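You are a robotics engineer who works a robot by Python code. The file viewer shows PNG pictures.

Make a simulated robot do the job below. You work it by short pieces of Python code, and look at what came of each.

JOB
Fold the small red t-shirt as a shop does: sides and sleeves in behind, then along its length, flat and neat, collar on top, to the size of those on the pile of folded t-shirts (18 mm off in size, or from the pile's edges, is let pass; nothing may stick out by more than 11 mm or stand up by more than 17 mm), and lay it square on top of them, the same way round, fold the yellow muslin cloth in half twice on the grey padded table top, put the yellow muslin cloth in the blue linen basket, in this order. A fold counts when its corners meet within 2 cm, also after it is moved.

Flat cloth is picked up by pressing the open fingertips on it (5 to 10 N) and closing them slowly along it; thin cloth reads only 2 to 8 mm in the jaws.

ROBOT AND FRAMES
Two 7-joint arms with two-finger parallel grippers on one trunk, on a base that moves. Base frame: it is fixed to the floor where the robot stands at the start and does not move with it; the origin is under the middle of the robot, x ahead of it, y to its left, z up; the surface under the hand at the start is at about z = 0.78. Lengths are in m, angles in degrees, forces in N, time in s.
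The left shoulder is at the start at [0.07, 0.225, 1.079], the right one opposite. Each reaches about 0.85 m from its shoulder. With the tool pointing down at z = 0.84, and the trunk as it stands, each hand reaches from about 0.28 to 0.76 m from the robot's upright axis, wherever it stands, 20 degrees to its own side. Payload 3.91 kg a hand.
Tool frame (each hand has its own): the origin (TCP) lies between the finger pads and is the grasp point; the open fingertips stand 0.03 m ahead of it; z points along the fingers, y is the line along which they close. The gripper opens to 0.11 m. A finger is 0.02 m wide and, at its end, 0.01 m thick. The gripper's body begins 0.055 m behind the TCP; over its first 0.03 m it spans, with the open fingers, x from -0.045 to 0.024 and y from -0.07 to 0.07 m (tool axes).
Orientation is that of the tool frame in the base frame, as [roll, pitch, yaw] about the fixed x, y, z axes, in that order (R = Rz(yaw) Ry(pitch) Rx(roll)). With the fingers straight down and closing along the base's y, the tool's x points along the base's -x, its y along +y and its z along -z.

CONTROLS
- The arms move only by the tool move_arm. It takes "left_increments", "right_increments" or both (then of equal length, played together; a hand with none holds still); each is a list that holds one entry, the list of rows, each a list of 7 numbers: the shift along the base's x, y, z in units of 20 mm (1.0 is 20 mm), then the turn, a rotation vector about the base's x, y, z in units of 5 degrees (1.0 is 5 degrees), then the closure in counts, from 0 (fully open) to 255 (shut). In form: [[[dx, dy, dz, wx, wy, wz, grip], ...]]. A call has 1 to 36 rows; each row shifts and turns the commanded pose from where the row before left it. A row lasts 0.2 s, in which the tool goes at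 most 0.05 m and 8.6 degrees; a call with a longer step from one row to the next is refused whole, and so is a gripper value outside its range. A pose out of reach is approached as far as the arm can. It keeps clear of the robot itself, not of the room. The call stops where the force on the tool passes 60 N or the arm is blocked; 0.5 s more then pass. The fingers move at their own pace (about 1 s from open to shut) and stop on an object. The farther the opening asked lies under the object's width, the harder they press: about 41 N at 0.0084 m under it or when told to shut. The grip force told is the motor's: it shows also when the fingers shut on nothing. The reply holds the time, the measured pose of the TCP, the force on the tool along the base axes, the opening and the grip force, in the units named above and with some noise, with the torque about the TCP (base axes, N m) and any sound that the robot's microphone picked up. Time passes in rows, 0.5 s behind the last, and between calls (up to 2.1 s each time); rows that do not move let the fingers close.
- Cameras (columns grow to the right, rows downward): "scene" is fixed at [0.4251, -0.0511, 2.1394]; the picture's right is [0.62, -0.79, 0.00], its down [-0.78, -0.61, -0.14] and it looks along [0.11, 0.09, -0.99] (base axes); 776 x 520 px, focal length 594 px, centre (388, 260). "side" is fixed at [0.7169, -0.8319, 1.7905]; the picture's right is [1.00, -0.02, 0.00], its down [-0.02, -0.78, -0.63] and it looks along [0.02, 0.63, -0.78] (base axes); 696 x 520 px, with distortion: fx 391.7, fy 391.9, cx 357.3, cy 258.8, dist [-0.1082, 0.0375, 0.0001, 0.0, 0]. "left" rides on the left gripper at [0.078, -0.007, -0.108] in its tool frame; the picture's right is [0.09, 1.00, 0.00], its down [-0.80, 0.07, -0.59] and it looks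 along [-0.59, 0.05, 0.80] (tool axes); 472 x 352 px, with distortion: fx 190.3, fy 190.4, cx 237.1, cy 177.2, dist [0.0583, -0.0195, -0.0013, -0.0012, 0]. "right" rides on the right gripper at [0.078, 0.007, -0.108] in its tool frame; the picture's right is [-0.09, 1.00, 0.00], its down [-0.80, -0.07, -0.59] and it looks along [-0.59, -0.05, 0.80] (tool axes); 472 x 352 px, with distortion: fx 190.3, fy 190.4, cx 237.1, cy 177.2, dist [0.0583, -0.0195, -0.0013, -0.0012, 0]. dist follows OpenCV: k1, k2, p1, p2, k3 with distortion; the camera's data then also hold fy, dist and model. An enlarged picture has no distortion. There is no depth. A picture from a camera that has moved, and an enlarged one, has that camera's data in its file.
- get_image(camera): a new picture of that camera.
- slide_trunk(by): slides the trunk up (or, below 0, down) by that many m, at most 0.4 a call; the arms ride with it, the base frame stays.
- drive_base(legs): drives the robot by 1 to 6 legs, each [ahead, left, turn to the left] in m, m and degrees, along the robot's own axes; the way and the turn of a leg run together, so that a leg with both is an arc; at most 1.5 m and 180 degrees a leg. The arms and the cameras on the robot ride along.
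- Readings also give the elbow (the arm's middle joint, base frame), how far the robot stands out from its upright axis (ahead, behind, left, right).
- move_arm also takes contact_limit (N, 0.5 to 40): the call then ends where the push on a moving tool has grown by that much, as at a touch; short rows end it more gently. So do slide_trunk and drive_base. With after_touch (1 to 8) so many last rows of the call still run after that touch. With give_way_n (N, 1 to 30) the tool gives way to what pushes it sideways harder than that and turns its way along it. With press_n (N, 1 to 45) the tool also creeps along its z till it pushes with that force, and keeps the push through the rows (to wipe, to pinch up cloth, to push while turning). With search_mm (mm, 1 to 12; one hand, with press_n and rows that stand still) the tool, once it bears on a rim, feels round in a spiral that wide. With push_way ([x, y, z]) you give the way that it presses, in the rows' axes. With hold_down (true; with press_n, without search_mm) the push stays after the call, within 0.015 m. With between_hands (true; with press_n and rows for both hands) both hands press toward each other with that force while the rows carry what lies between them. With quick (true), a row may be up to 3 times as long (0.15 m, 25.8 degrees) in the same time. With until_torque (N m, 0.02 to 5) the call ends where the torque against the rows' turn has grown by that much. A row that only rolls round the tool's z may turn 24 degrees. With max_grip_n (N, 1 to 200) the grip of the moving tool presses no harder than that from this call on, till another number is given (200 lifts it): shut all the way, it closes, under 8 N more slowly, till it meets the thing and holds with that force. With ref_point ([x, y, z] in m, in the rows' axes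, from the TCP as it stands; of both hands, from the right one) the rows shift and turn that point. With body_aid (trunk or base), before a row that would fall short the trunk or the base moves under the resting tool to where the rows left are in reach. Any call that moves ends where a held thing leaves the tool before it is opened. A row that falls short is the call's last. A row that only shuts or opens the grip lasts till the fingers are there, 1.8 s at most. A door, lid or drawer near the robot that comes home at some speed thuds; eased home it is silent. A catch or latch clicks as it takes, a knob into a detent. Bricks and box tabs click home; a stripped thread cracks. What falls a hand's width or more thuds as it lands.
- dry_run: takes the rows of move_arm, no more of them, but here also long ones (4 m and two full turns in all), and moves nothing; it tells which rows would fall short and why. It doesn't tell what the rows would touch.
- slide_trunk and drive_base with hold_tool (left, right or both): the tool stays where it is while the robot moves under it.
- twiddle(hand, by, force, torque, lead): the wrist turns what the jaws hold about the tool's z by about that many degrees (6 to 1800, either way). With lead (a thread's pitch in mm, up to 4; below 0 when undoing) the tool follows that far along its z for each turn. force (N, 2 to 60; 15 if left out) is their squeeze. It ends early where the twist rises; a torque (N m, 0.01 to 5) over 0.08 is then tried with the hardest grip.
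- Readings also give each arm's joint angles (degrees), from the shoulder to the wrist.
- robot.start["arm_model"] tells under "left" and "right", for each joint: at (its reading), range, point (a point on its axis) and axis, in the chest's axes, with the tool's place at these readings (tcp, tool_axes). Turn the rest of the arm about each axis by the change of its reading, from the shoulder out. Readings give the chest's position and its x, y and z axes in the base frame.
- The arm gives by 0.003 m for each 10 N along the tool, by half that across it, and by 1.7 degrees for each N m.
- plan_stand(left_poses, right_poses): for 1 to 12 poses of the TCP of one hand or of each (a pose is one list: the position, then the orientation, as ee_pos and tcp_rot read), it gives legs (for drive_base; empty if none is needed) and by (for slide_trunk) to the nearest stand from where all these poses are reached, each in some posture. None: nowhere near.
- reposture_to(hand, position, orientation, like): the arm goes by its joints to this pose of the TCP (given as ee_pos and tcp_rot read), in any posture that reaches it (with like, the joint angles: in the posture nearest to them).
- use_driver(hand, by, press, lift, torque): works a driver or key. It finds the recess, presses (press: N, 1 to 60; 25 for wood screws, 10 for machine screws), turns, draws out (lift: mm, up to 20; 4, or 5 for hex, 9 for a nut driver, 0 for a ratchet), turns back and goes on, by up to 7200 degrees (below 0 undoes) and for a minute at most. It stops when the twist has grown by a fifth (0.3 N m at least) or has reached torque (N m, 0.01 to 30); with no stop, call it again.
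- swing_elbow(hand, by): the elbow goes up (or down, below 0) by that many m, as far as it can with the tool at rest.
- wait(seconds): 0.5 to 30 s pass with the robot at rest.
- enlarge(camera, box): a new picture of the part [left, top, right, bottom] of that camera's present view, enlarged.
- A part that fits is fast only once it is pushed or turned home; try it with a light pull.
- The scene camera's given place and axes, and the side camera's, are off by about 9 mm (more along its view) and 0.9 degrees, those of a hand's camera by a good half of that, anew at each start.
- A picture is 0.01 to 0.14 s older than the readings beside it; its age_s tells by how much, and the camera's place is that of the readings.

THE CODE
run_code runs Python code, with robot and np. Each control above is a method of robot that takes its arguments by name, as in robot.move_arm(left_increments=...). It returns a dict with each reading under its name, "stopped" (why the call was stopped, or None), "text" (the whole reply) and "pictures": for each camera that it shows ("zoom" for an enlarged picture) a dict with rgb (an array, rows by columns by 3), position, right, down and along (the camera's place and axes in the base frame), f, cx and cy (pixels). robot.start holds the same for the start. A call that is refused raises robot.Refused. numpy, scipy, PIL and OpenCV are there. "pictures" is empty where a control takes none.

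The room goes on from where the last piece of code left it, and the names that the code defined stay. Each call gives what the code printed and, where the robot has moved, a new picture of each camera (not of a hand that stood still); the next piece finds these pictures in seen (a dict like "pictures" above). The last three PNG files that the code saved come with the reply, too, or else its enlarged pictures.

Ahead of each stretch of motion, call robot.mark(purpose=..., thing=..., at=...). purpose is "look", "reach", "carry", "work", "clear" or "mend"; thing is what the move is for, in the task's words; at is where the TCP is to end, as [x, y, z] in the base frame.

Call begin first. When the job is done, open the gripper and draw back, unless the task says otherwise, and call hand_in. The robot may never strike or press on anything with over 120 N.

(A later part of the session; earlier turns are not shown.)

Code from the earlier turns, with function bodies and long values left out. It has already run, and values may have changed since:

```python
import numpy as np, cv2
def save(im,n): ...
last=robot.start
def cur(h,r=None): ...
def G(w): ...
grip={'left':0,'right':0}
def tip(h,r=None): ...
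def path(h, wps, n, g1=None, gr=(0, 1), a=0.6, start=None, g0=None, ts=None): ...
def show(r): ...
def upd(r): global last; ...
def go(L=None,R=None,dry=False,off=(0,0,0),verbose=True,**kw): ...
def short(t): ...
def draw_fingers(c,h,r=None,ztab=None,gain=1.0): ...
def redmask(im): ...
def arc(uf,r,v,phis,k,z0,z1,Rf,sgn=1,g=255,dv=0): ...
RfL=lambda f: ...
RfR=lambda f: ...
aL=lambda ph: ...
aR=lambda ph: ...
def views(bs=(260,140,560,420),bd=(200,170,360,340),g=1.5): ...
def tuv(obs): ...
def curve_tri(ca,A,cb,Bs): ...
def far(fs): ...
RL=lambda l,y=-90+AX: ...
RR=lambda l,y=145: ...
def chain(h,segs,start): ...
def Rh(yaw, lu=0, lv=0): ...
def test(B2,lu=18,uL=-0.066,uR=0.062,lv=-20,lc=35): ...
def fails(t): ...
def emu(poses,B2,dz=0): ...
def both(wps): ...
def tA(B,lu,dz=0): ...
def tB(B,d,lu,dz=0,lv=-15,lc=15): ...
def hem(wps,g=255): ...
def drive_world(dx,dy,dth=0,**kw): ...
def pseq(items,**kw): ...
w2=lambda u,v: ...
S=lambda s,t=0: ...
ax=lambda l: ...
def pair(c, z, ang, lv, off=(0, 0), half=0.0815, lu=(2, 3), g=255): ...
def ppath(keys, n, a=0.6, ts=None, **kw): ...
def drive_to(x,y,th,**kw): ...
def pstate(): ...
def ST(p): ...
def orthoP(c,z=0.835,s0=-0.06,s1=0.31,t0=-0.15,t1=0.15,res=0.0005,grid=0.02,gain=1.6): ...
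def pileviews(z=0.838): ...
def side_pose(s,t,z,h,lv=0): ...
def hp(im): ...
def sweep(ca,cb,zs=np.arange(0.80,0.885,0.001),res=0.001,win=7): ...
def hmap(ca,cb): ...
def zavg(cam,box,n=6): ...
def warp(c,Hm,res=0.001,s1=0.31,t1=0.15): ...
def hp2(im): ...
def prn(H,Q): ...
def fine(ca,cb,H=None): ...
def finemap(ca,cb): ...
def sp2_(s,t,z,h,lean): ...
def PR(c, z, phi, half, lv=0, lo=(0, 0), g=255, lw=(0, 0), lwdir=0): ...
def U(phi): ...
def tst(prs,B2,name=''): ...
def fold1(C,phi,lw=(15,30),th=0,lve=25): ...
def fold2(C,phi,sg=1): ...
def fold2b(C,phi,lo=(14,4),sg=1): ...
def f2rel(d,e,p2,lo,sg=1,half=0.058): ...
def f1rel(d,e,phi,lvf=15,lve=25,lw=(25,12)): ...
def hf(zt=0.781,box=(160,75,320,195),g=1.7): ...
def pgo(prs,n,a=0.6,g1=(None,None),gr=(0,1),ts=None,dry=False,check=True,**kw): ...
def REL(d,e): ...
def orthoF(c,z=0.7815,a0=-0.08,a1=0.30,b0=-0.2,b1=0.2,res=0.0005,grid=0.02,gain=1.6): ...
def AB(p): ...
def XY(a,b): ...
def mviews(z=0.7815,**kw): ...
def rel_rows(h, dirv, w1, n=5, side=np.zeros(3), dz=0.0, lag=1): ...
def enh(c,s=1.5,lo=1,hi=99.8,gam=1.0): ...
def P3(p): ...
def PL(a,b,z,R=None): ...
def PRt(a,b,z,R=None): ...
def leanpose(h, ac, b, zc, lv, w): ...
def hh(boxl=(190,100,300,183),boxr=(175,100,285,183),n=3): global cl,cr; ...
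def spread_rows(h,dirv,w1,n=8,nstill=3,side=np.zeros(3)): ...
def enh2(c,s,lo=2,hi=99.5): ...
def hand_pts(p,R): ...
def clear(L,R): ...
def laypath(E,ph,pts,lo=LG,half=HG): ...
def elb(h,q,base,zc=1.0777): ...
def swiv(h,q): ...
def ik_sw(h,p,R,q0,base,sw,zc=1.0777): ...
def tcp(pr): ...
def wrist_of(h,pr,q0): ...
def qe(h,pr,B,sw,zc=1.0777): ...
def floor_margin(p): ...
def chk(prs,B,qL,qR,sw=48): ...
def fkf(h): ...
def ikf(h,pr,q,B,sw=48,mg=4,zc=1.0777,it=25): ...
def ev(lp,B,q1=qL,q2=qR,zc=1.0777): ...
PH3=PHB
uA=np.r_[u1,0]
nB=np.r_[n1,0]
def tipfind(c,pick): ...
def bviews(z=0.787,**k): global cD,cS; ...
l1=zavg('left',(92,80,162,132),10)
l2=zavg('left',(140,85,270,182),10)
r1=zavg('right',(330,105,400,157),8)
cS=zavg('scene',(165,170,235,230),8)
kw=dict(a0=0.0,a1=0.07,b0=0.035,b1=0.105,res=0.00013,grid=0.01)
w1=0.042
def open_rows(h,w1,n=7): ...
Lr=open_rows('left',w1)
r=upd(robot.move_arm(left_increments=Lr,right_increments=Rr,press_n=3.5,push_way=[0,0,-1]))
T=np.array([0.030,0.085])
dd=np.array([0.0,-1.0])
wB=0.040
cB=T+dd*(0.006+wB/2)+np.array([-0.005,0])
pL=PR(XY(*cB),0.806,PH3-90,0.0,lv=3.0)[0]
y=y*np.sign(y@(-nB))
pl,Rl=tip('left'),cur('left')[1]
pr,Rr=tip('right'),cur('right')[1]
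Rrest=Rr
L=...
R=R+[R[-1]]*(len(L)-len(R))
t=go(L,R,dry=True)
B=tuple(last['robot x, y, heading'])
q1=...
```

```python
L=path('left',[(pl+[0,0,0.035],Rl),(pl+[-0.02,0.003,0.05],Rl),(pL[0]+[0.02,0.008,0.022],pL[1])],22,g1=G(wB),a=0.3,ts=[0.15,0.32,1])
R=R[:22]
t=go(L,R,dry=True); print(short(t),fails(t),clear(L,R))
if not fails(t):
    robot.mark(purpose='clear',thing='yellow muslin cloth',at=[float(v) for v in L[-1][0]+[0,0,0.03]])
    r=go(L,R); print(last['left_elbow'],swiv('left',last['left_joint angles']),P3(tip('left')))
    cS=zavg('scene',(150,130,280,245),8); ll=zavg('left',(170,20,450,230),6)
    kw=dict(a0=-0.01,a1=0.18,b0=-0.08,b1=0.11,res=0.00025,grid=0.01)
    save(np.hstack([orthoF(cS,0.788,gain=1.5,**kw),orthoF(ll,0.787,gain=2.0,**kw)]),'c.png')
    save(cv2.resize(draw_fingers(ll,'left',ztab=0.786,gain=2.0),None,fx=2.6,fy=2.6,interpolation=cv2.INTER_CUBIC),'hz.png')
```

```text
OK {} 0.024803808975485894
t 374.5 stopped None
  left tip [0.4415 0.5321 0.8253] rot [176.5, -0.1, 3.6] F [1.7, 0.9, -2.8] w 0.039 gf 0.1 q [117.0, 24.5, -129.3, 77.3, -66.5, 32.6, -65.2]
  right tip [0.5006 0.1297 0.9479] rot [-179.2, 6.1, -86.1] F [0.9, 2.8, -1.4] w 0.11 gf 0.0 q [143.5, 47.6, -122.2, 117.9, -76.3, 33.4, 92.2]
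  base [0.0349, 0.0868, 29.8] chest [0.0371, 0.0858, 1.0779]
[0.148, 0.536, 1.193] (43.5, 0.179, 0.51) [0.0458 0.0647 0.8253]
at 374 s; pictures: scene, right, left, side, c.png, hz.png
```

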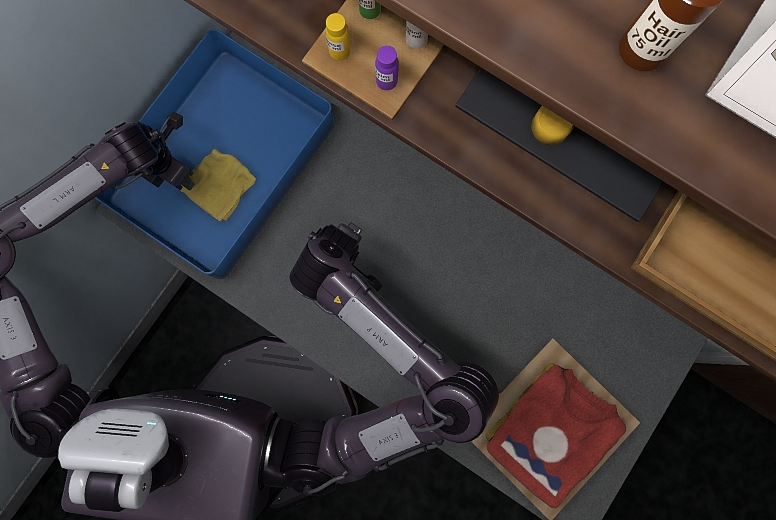

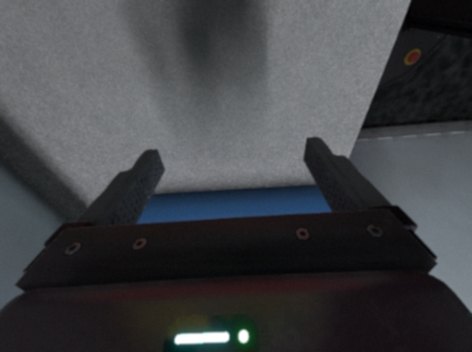

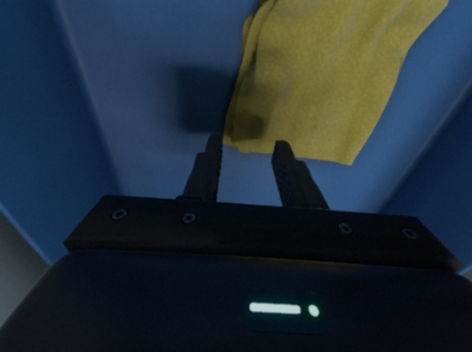

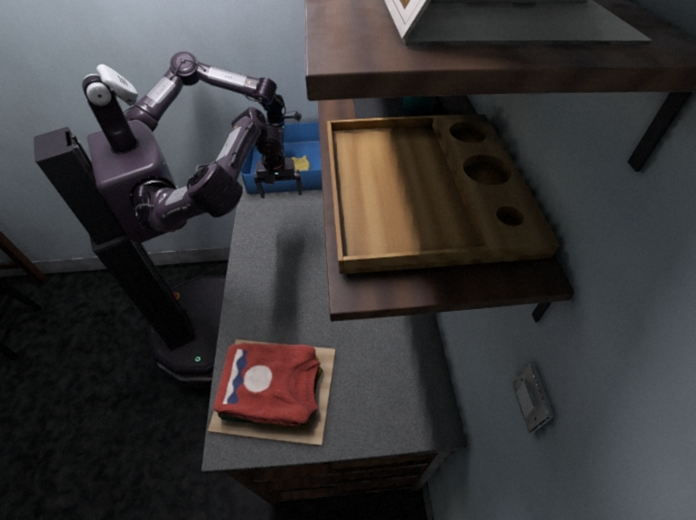

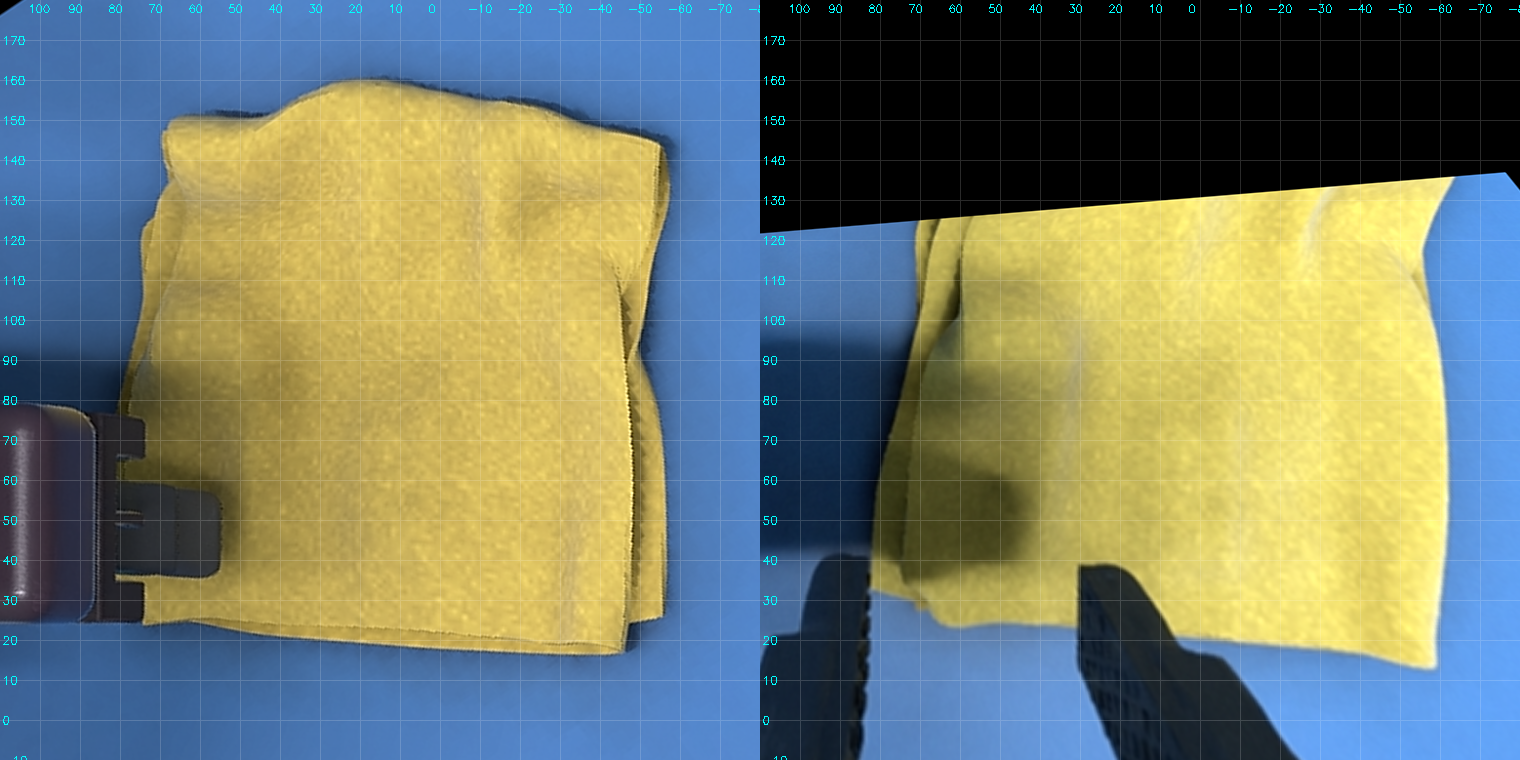

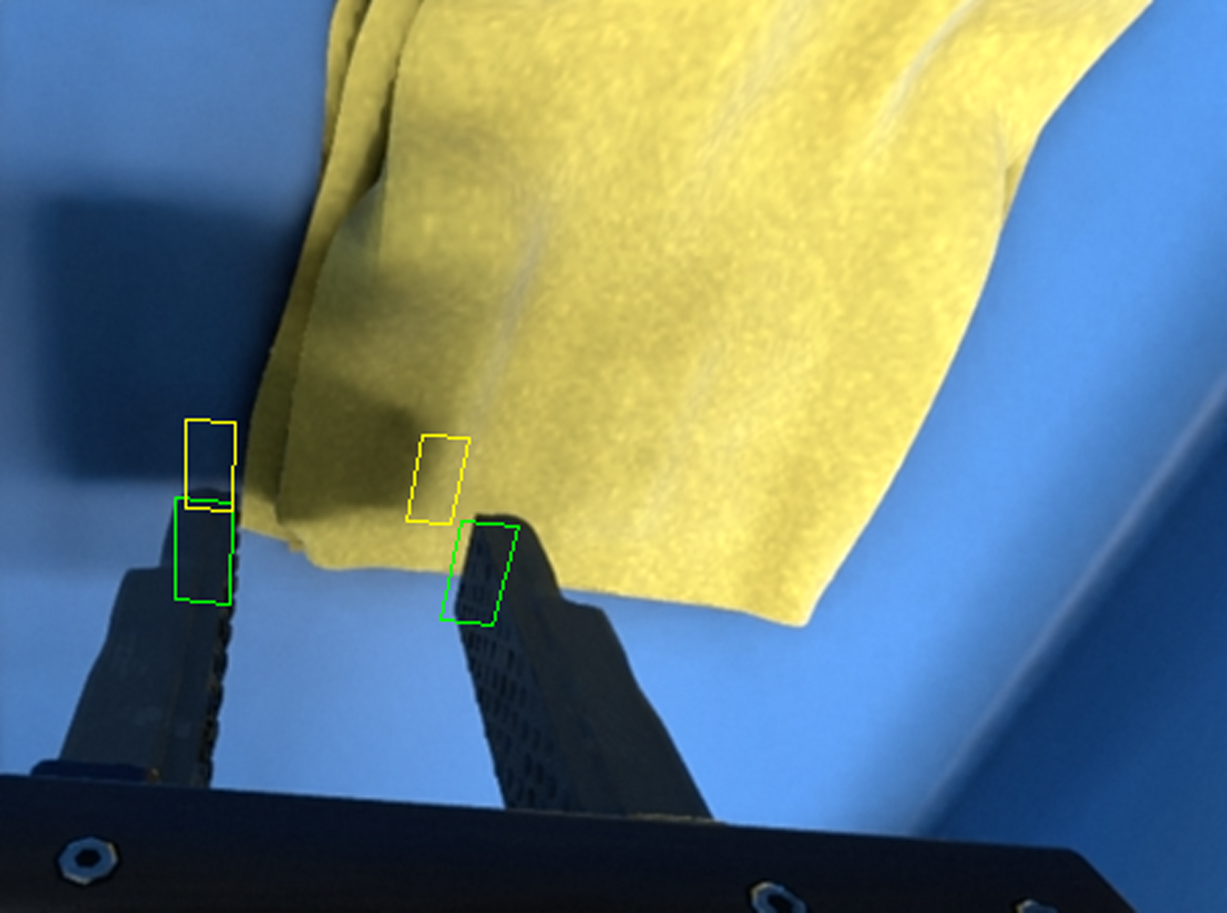

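```python
pL=PR(XY(0.0265,0.058),0.803,PH3-90,0.0,lv=3.0)[0]
robot.mark(purpose='work',thing='yellow muslin cloth',at=[float(v) for v in pL[0]+[0,0,0.03]])
r=go(path('left',[(pL[0],pL[1])],6)); print(P3(tip('left')),last['left_elbow'])
c_=zavg('left',(180,95,300,185),8); im=draw_fingers(c_,'left',ztab=0.786,gain=2.2)
save(cv2.resize(im,None,fx=2.4,fy=2.4,interpolation=cv2.INTER_CUBIC),'hz.png')
```

```text
t 375.9 stopped None
  left tip [0.4226 0.5235 0.8025] rot [177.0, -0.1, 4.1] F [2.9, 2.7, -1.2] w 0.039 gf 0.1 q [115.9, 28.0, -128.5, 83.9, -65.0, 27.6, -61.6]
  right tip [0.5007 0.1299 0.9478] rot [-179.2, 6.1, -86.1] F [0.5, 2.5, -1.4] w 0.11 gf 0.0 q [143.5, 47.6, -122.2, 117.9, -76.2, 33.4, 92.2]
  base [0.0349, 0.0868, 29.8] chest [0.0372, 0.0859, 1.0779]
[0.0264 0.0575 0.8025] [0.136, 0.549, 1.186]
at 376 s; pictures: scene, left, side, hz.png
```

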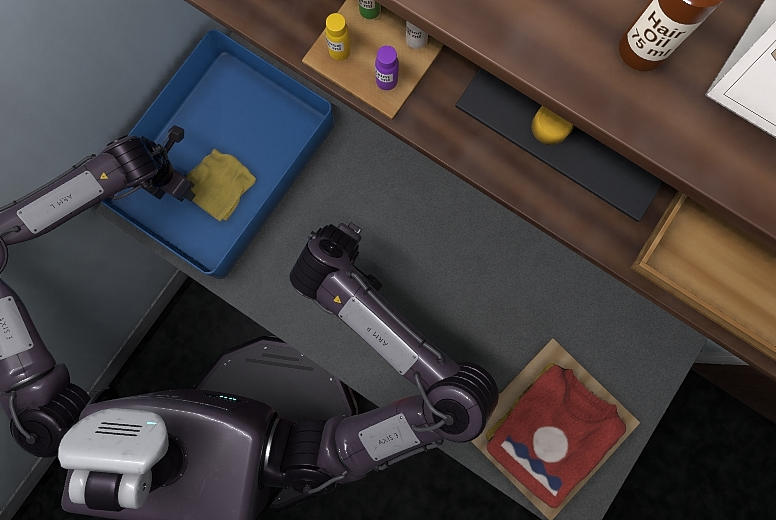

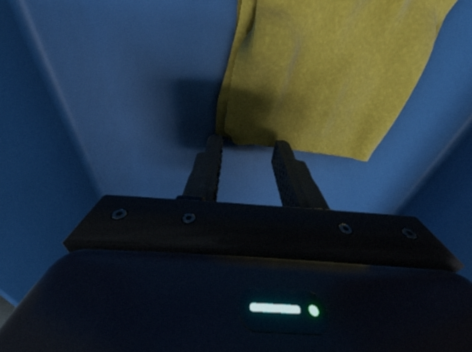

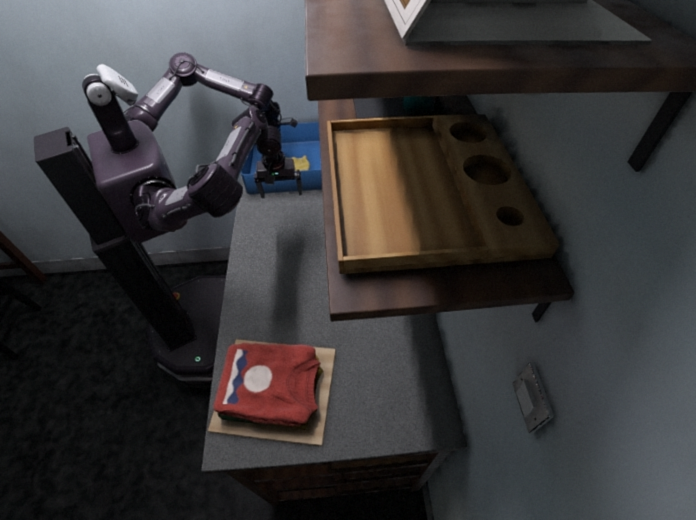

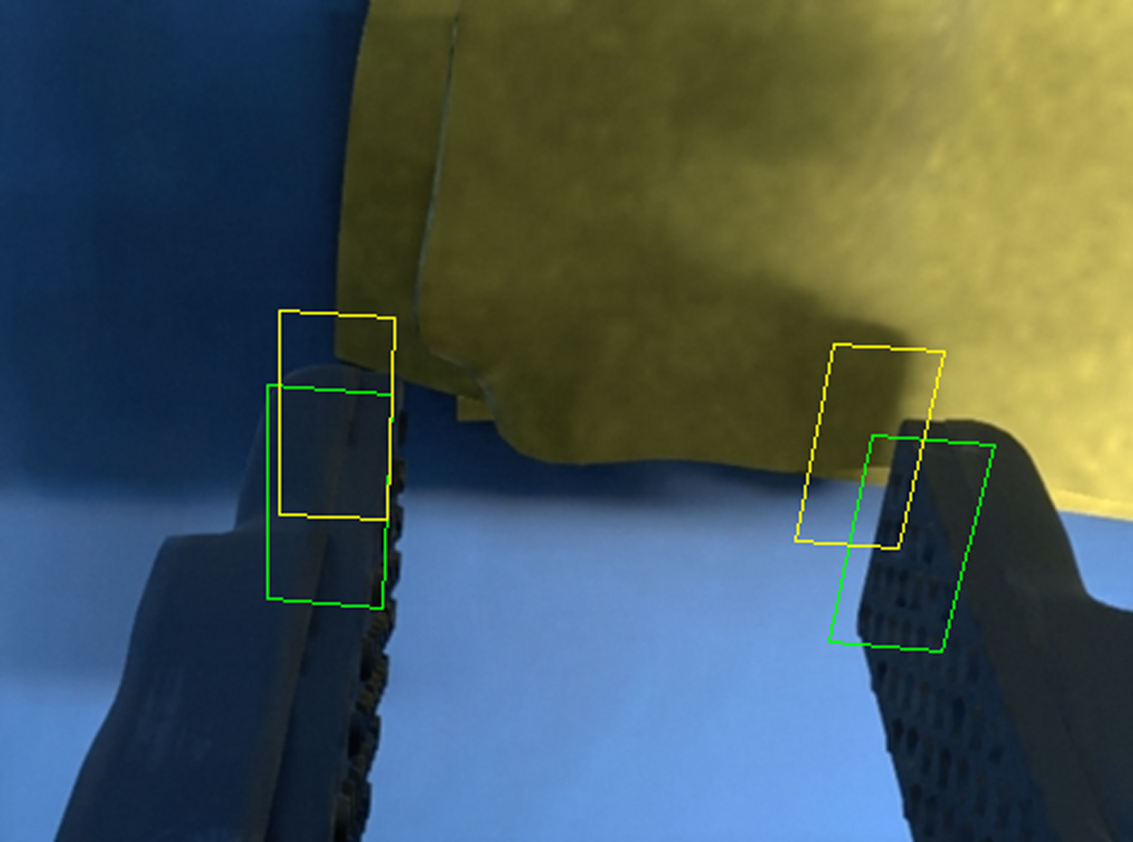

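```python
w1=0.030
rows=spread_rows('left',nB,w1,n=3,nstill=6,side=-nB*0.001)
rows[0][0][:3]=[float(v) for v in (-uA*0.0012+[0,0,-0.005])/0.02]
robot.mark(purpose='work',thing='yellow muslin cloth',at=[float(v) for v in tip('left')-nB*0.005+[0,0,0.014]])
r=upd(robot.move_arm(left_increments=rows,press_n=4.5,push_way=[0,0,-1])); grip['left']=G(w1); show(r)
print(P3(tip('left')), r['left_ft_torque'],last['left_elbow'])
c_=zavg('left',(180,95,300,185),8); im=draw_fingers(c_,'left',ztab=0.786,gain=2.4)
save(cv2.resize(im,None,fx=2.4,fy=2.4,interpolation=cv2.INTER_CUBIC),'hz.png')
cS=zavg('scene',(150,130,280,245),8); kw=dict(a0=-0.01,a1=0.18,b0=-0.08,b1=0.11,res=0.00025,grid=0.01)
save(np.hstack([orthoF(cS,0.788,gain=1.5,**kw),orthoF(c_,0.787,gain=2.0,**kw)]),'c.png')
```

```text
t 383.2 stopped None
  left tip [0.4217 0.5188 0.7869] rot [177.2, -0.2, 4.3] F [0.6, 1.2, 3.6] w 0.0277 gf 0.0 q [114.0, 28.0, -128.2, 84.4, -63.8, 25.6, -60.5]
  right tip [0.5004 0.1296 0.948 ] rot [-179.2, 6.1, -86.1] F [1.0, 2.5, -1.2] w 0.11 gf 0.0 q [143.5, 47.6, -122.3, 117.9, -76.2, 33.4, 92.2]
  base [0.0349, 0.0868, 29.8] chest [0.0367, 0.0855, 1.078]
[0.0252 0.0529 0.7869] [-0.12, 0.1, 0.05] [0.139, 0.55, 1.177]
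at 383 s; pictures: scene, left, side, hz.png, c.png
```

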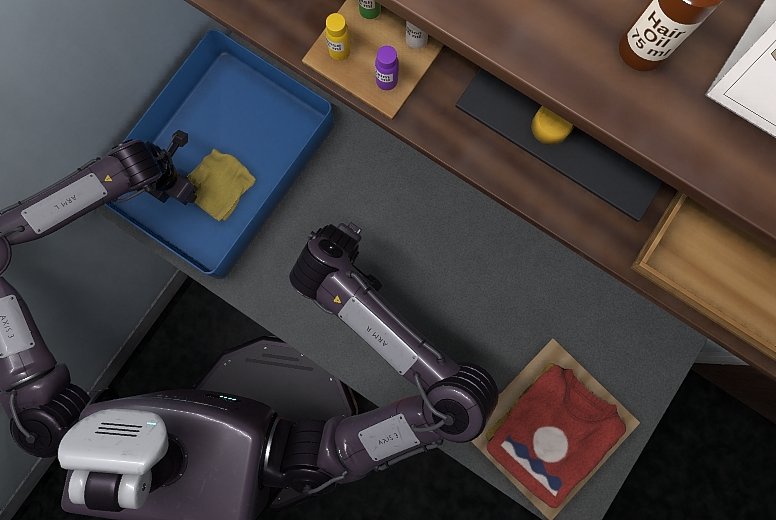

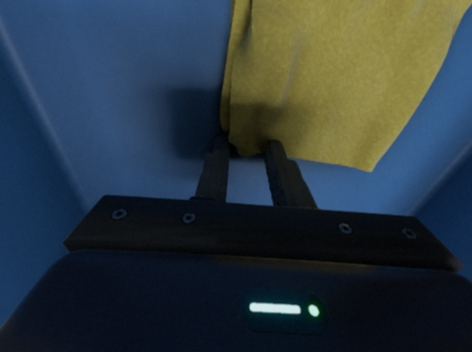

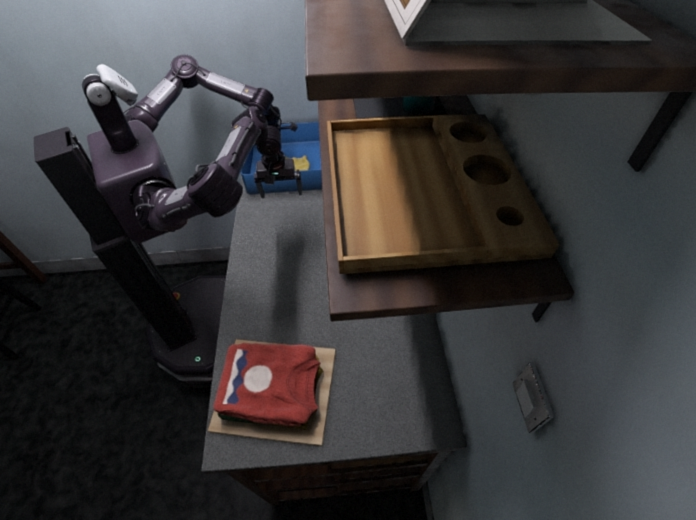

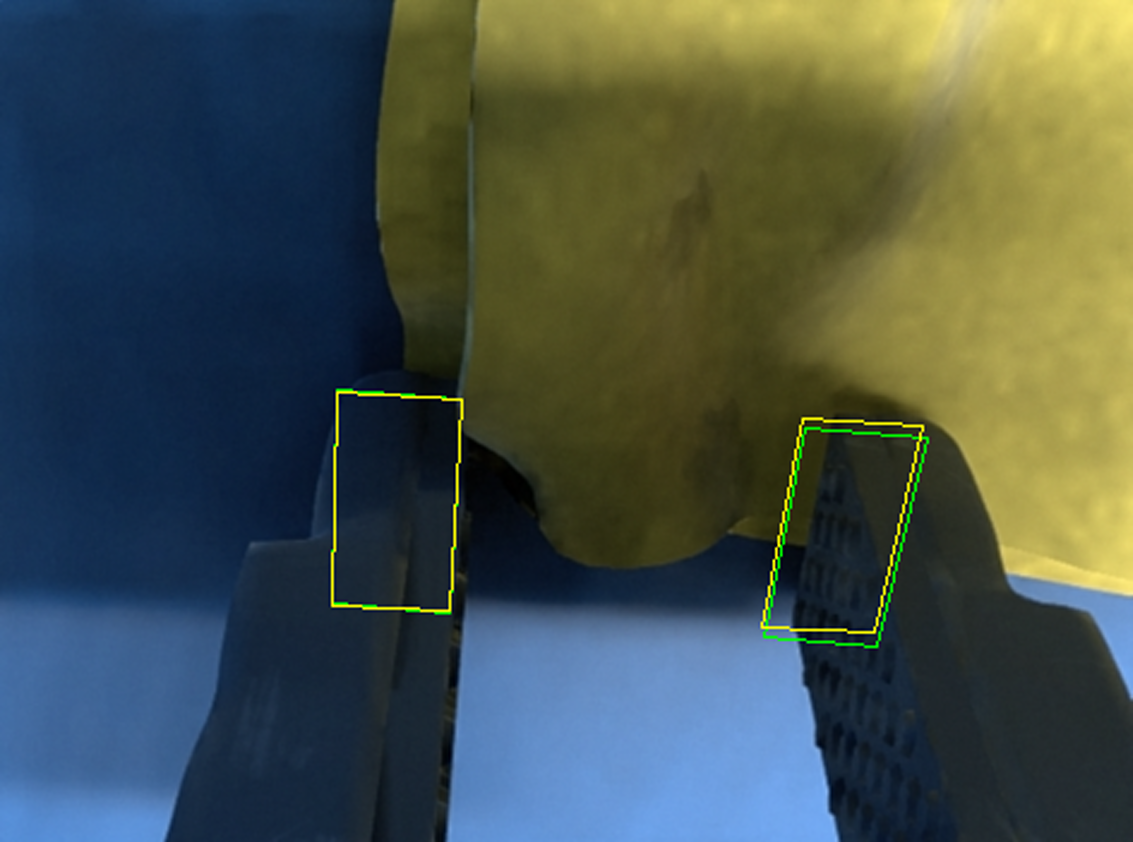

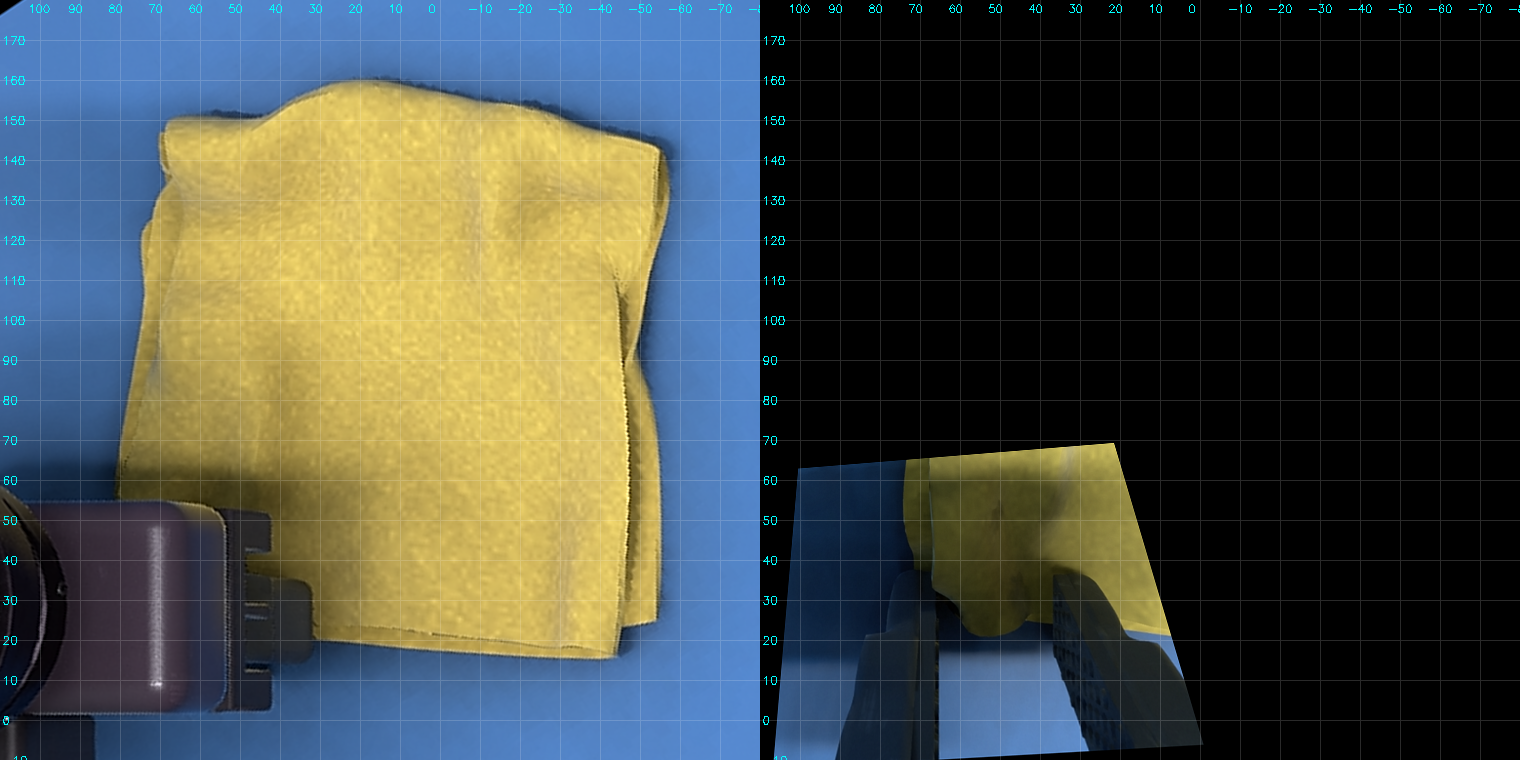

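```python
pl,Rl=tip('left'),cur('left')[1]
endL=pl+[0,0,0.055]+nB*0.006
L=path('left',[(pl+[0,0,0.025],Rl),(endL,Rl)],8,g1=G(0.075),gr=(0.45,1),a=0.4)
robot.mark(purpose='clear',thing='yellow muslin cloth',at=[float(v) for v in endL+[0,0,0.03]])
r=go(L); print(P3(tip('left')),last['left_elbow'])
c_=zavg('left',(195,70,295,145),10); 
save(cv2.resize(np.clip(c_['rgb']*2.2,0,255).astype(np.uint8),None,fx=2.4,fy=2.4,interpolation=cv2.INTER_CUBIC),'hz.png')
cS=zavg('scene',(150,130,280,245),8); kw=dict(a0=-0.01,a1=0.18,b0=-0.08,b1=0.11,res=0.00025,grid=0.01)
kw2=dict(a0=0.0,a1=0.076,b0=0.03,b1=0.106,res=0.0001,grid=0.01)
save(np.hstack([orthoF(cS,0.788,gain=1.5,**kw)[:760],orthoF(c_,0.787,gain=2.0,**kw2)[:760]]),'c.png')
```

```text
t 385.8 stopped None
  left tip [0.4216 0.5245 0.8389] rot [177.2, 0.0, 4.3] F [2.2, 2.0, -2.6] w 0.0749 gf 0.1 q [119.4, 28.2, -127.1, 83.7, -69.1, 30.2, -62.9]
  right tip [0.5007 0.1298 0.9478] rot [-179.2, 6.1, -86.1] F [1.0, 1.7, -1.9] w 0.11 gf 0.0 q [143.5, 47.6, -122.2, 117.9, -76.2, 33.4, 92.2]
  base [0.0349, 0.0868, 29.8] chest [0.0372, 0.0858, 1.0779]
[0.0255 0.0586 0.8389] [0.129, 0.545, 1.201]
at 386 s; pictures: scene, left, side, hz.png, c.png
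```

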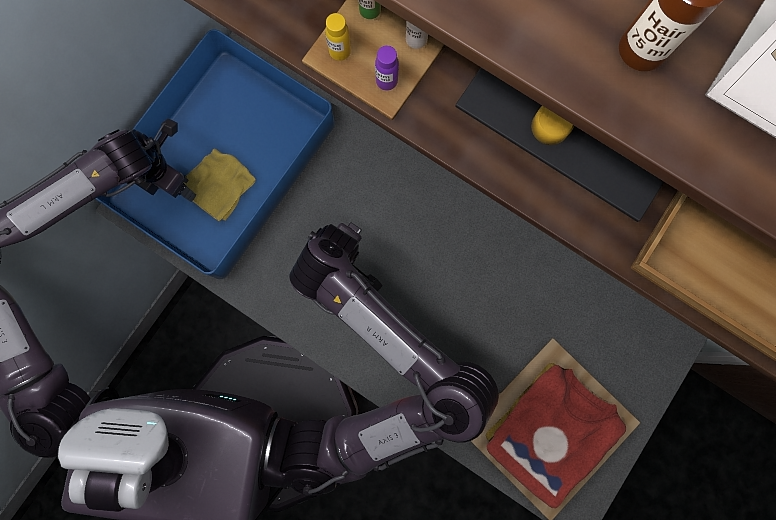

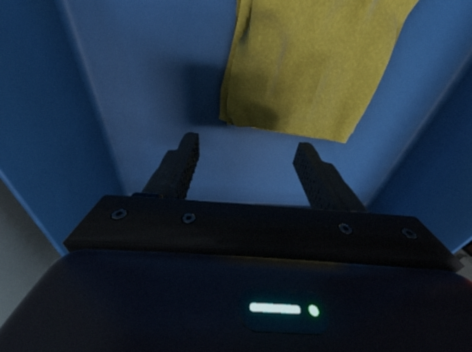

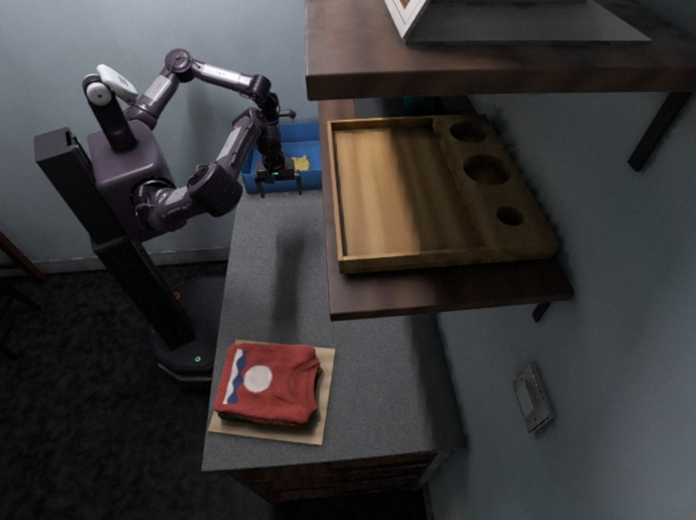

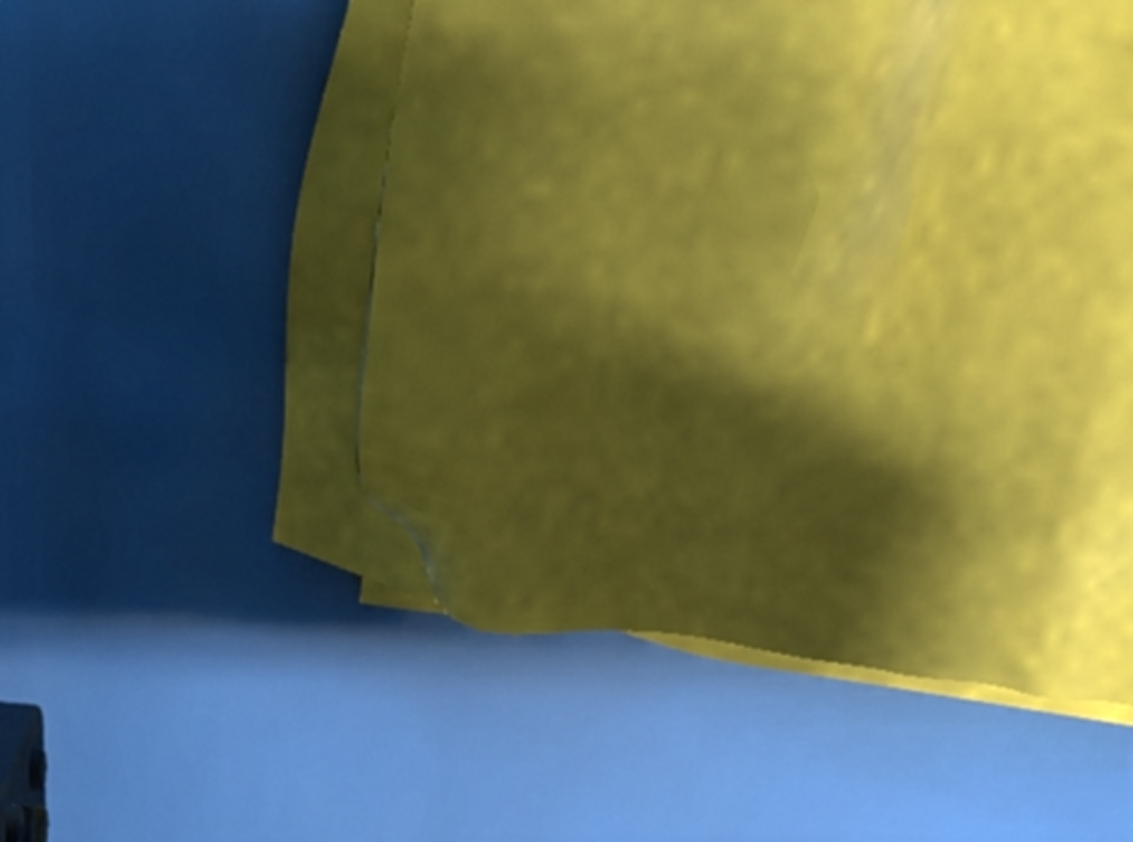

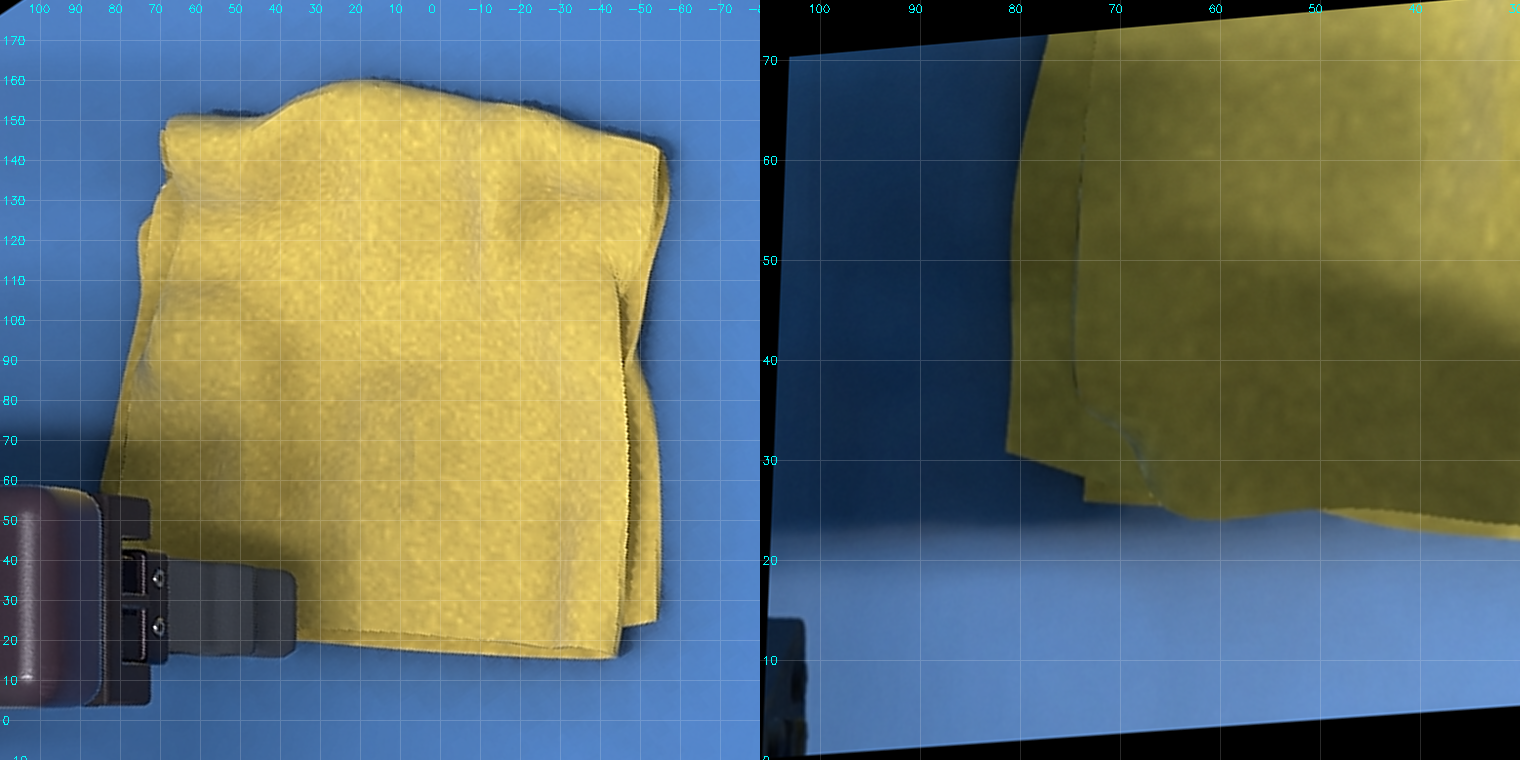

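```python
pL=PR(XY(0.0248,0.0628),0.803,PH3-90,0.0,lv=3.4)[0]
robot.mark(purpose='mend',thing='yellow muslin cloth',at=[float(v) for v in pL[0]+[0,0,0.03]])
r=go(path('left',[(pL[0],pL[1])],7,g1=G(0.030),gr=(0,0.6))); print(P3(tip('left')),last['left_elbow'])
c_=zavg('left',(180,95,300,185),8); im=draw_fingers(c_,'left',ztab=0.786,gain=2.2)
save(cv2.resize(im,None,fx=2.4,fy=2.4,interpolation=cv2.INTER_CUBIC),'hz.png')
```

```text
t 387.7 stopped None
  left tip [0.4194 0.5289 0.8026] rot [176.3, 0.1, 3.9] F [0.3, 1.1, -3.0] w 0.0511 gf 0.0 q [115.3, 29.1, -127.8, 83.2, -65.9, 27.8, -63.4]
  right tip [0.5007 0.1299 0.9478] rot [-179.2, 6.1, -86.1] F [0.8, 1.8, -2.1] w 0.11 gf 0.0 q [143.5, 47.6, -122.2, 117.9, -76.2, 33.4, 92.2]
  base [0.0349, 0.0868, 29.8] chest [0.0372, 0.0859, 1.0779]
[0.0236 0.063  0.8026] [0.132, 0.552, 1.182]
at 389 s; pictures: scene, left, side, hz.png
```

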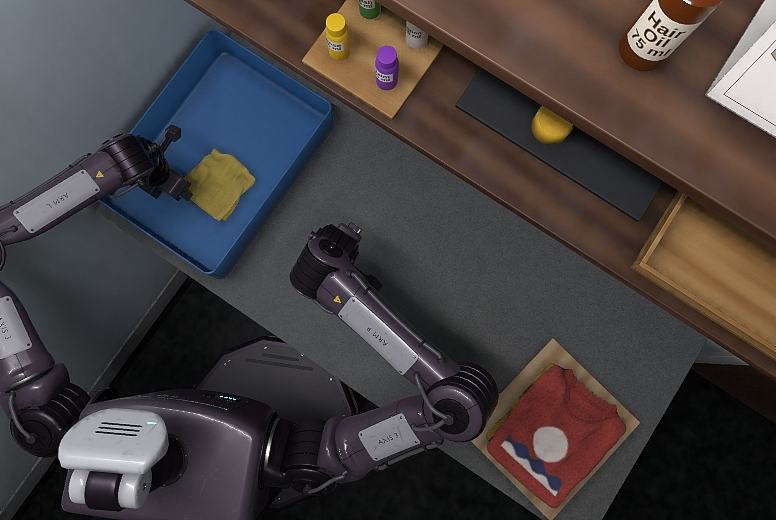

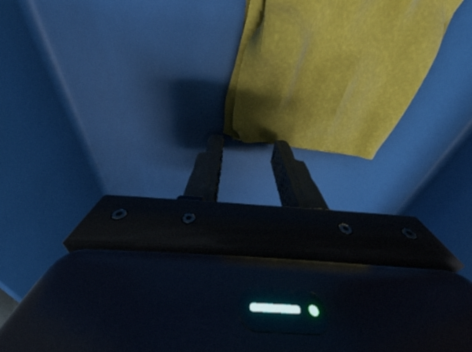

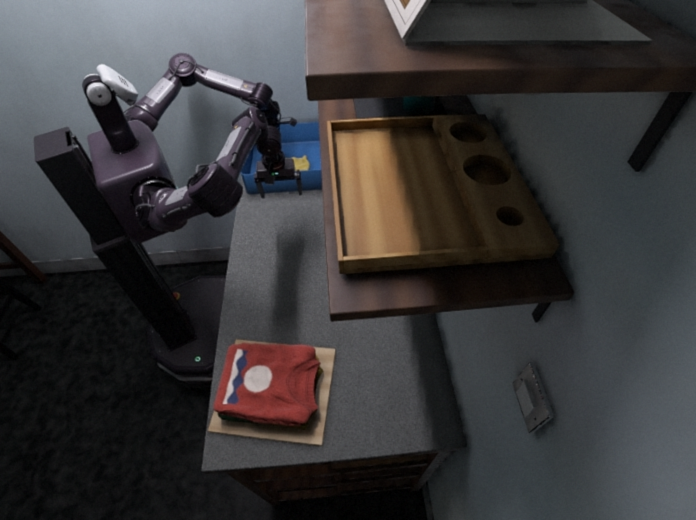

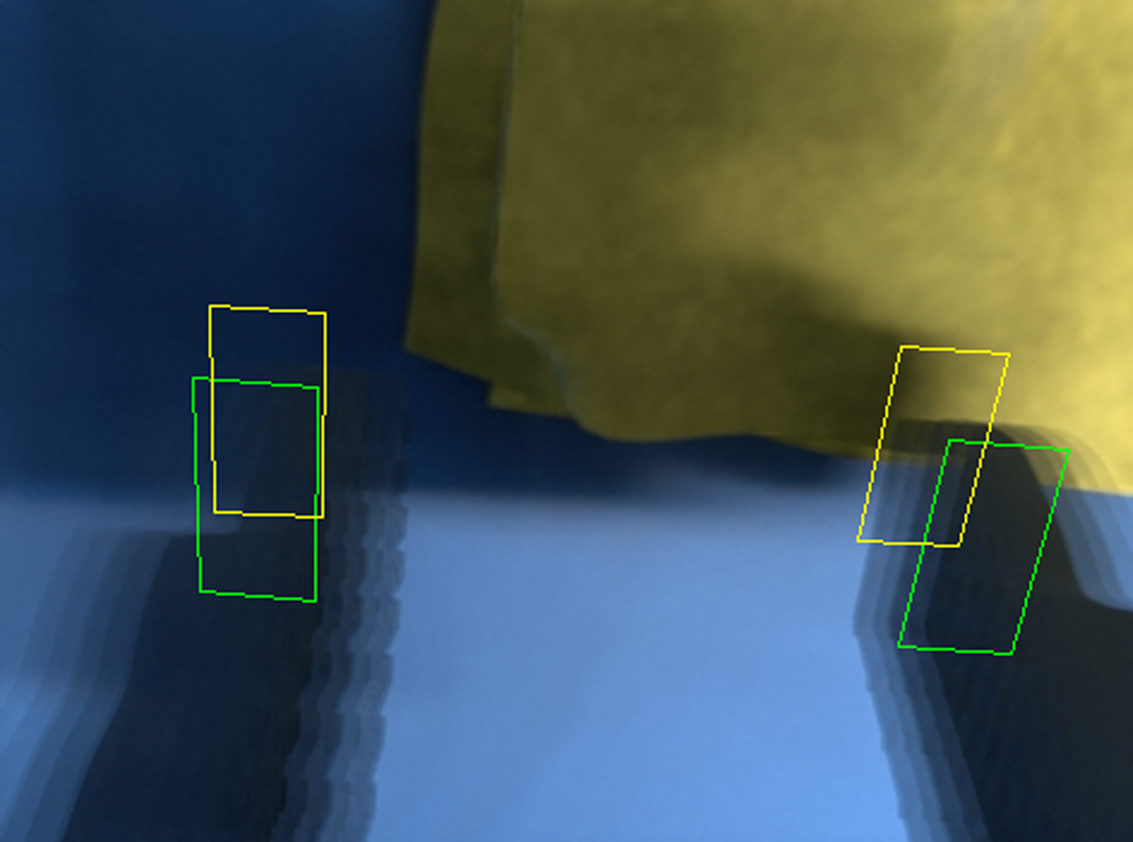

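```python
r=upd(robot.wait(seconds=1.0)); show(r); print(P3(tip('left')),grip)
c_=zavg('left',(180,95,300,185),6); im=draw_fingers(c_,'left',ztab=0.786,gain=2.2)
save(cv2.resize(im,None,fx=2.4,fy=2.4,interpolation=cv2.INTER_CUBIC),'hz.png')
```

```text
t 389.7 stopped None
  left tip [0.4202 0.5287 0.8026] rot [176.5, 0.1, 3.9] F [0.3, 2.0, -3.5] w 0.03 gf 0.1 q [115.3, 28.9, -127.8, 83.1, -66.0, 27.7, -63.4]
  right tip [0.5006 0.1298 0.9478] rot [-179.2, 6.1, -86.1] F [0.8, 1.9, -1.9] w 0.11 gf 0.0 q [143.5, 47.6, -122.2, 117.9, -76.2, 33.4, 92.2]
  base [0.0349, 0.0868, 29.8] chest [0.0372, 0.0858, 1.0779]
[0.0243 0.0628 0.8026] {'left': 185, 'right': 0}
at 390 s; pictures: scene, left, side, hz.png
```

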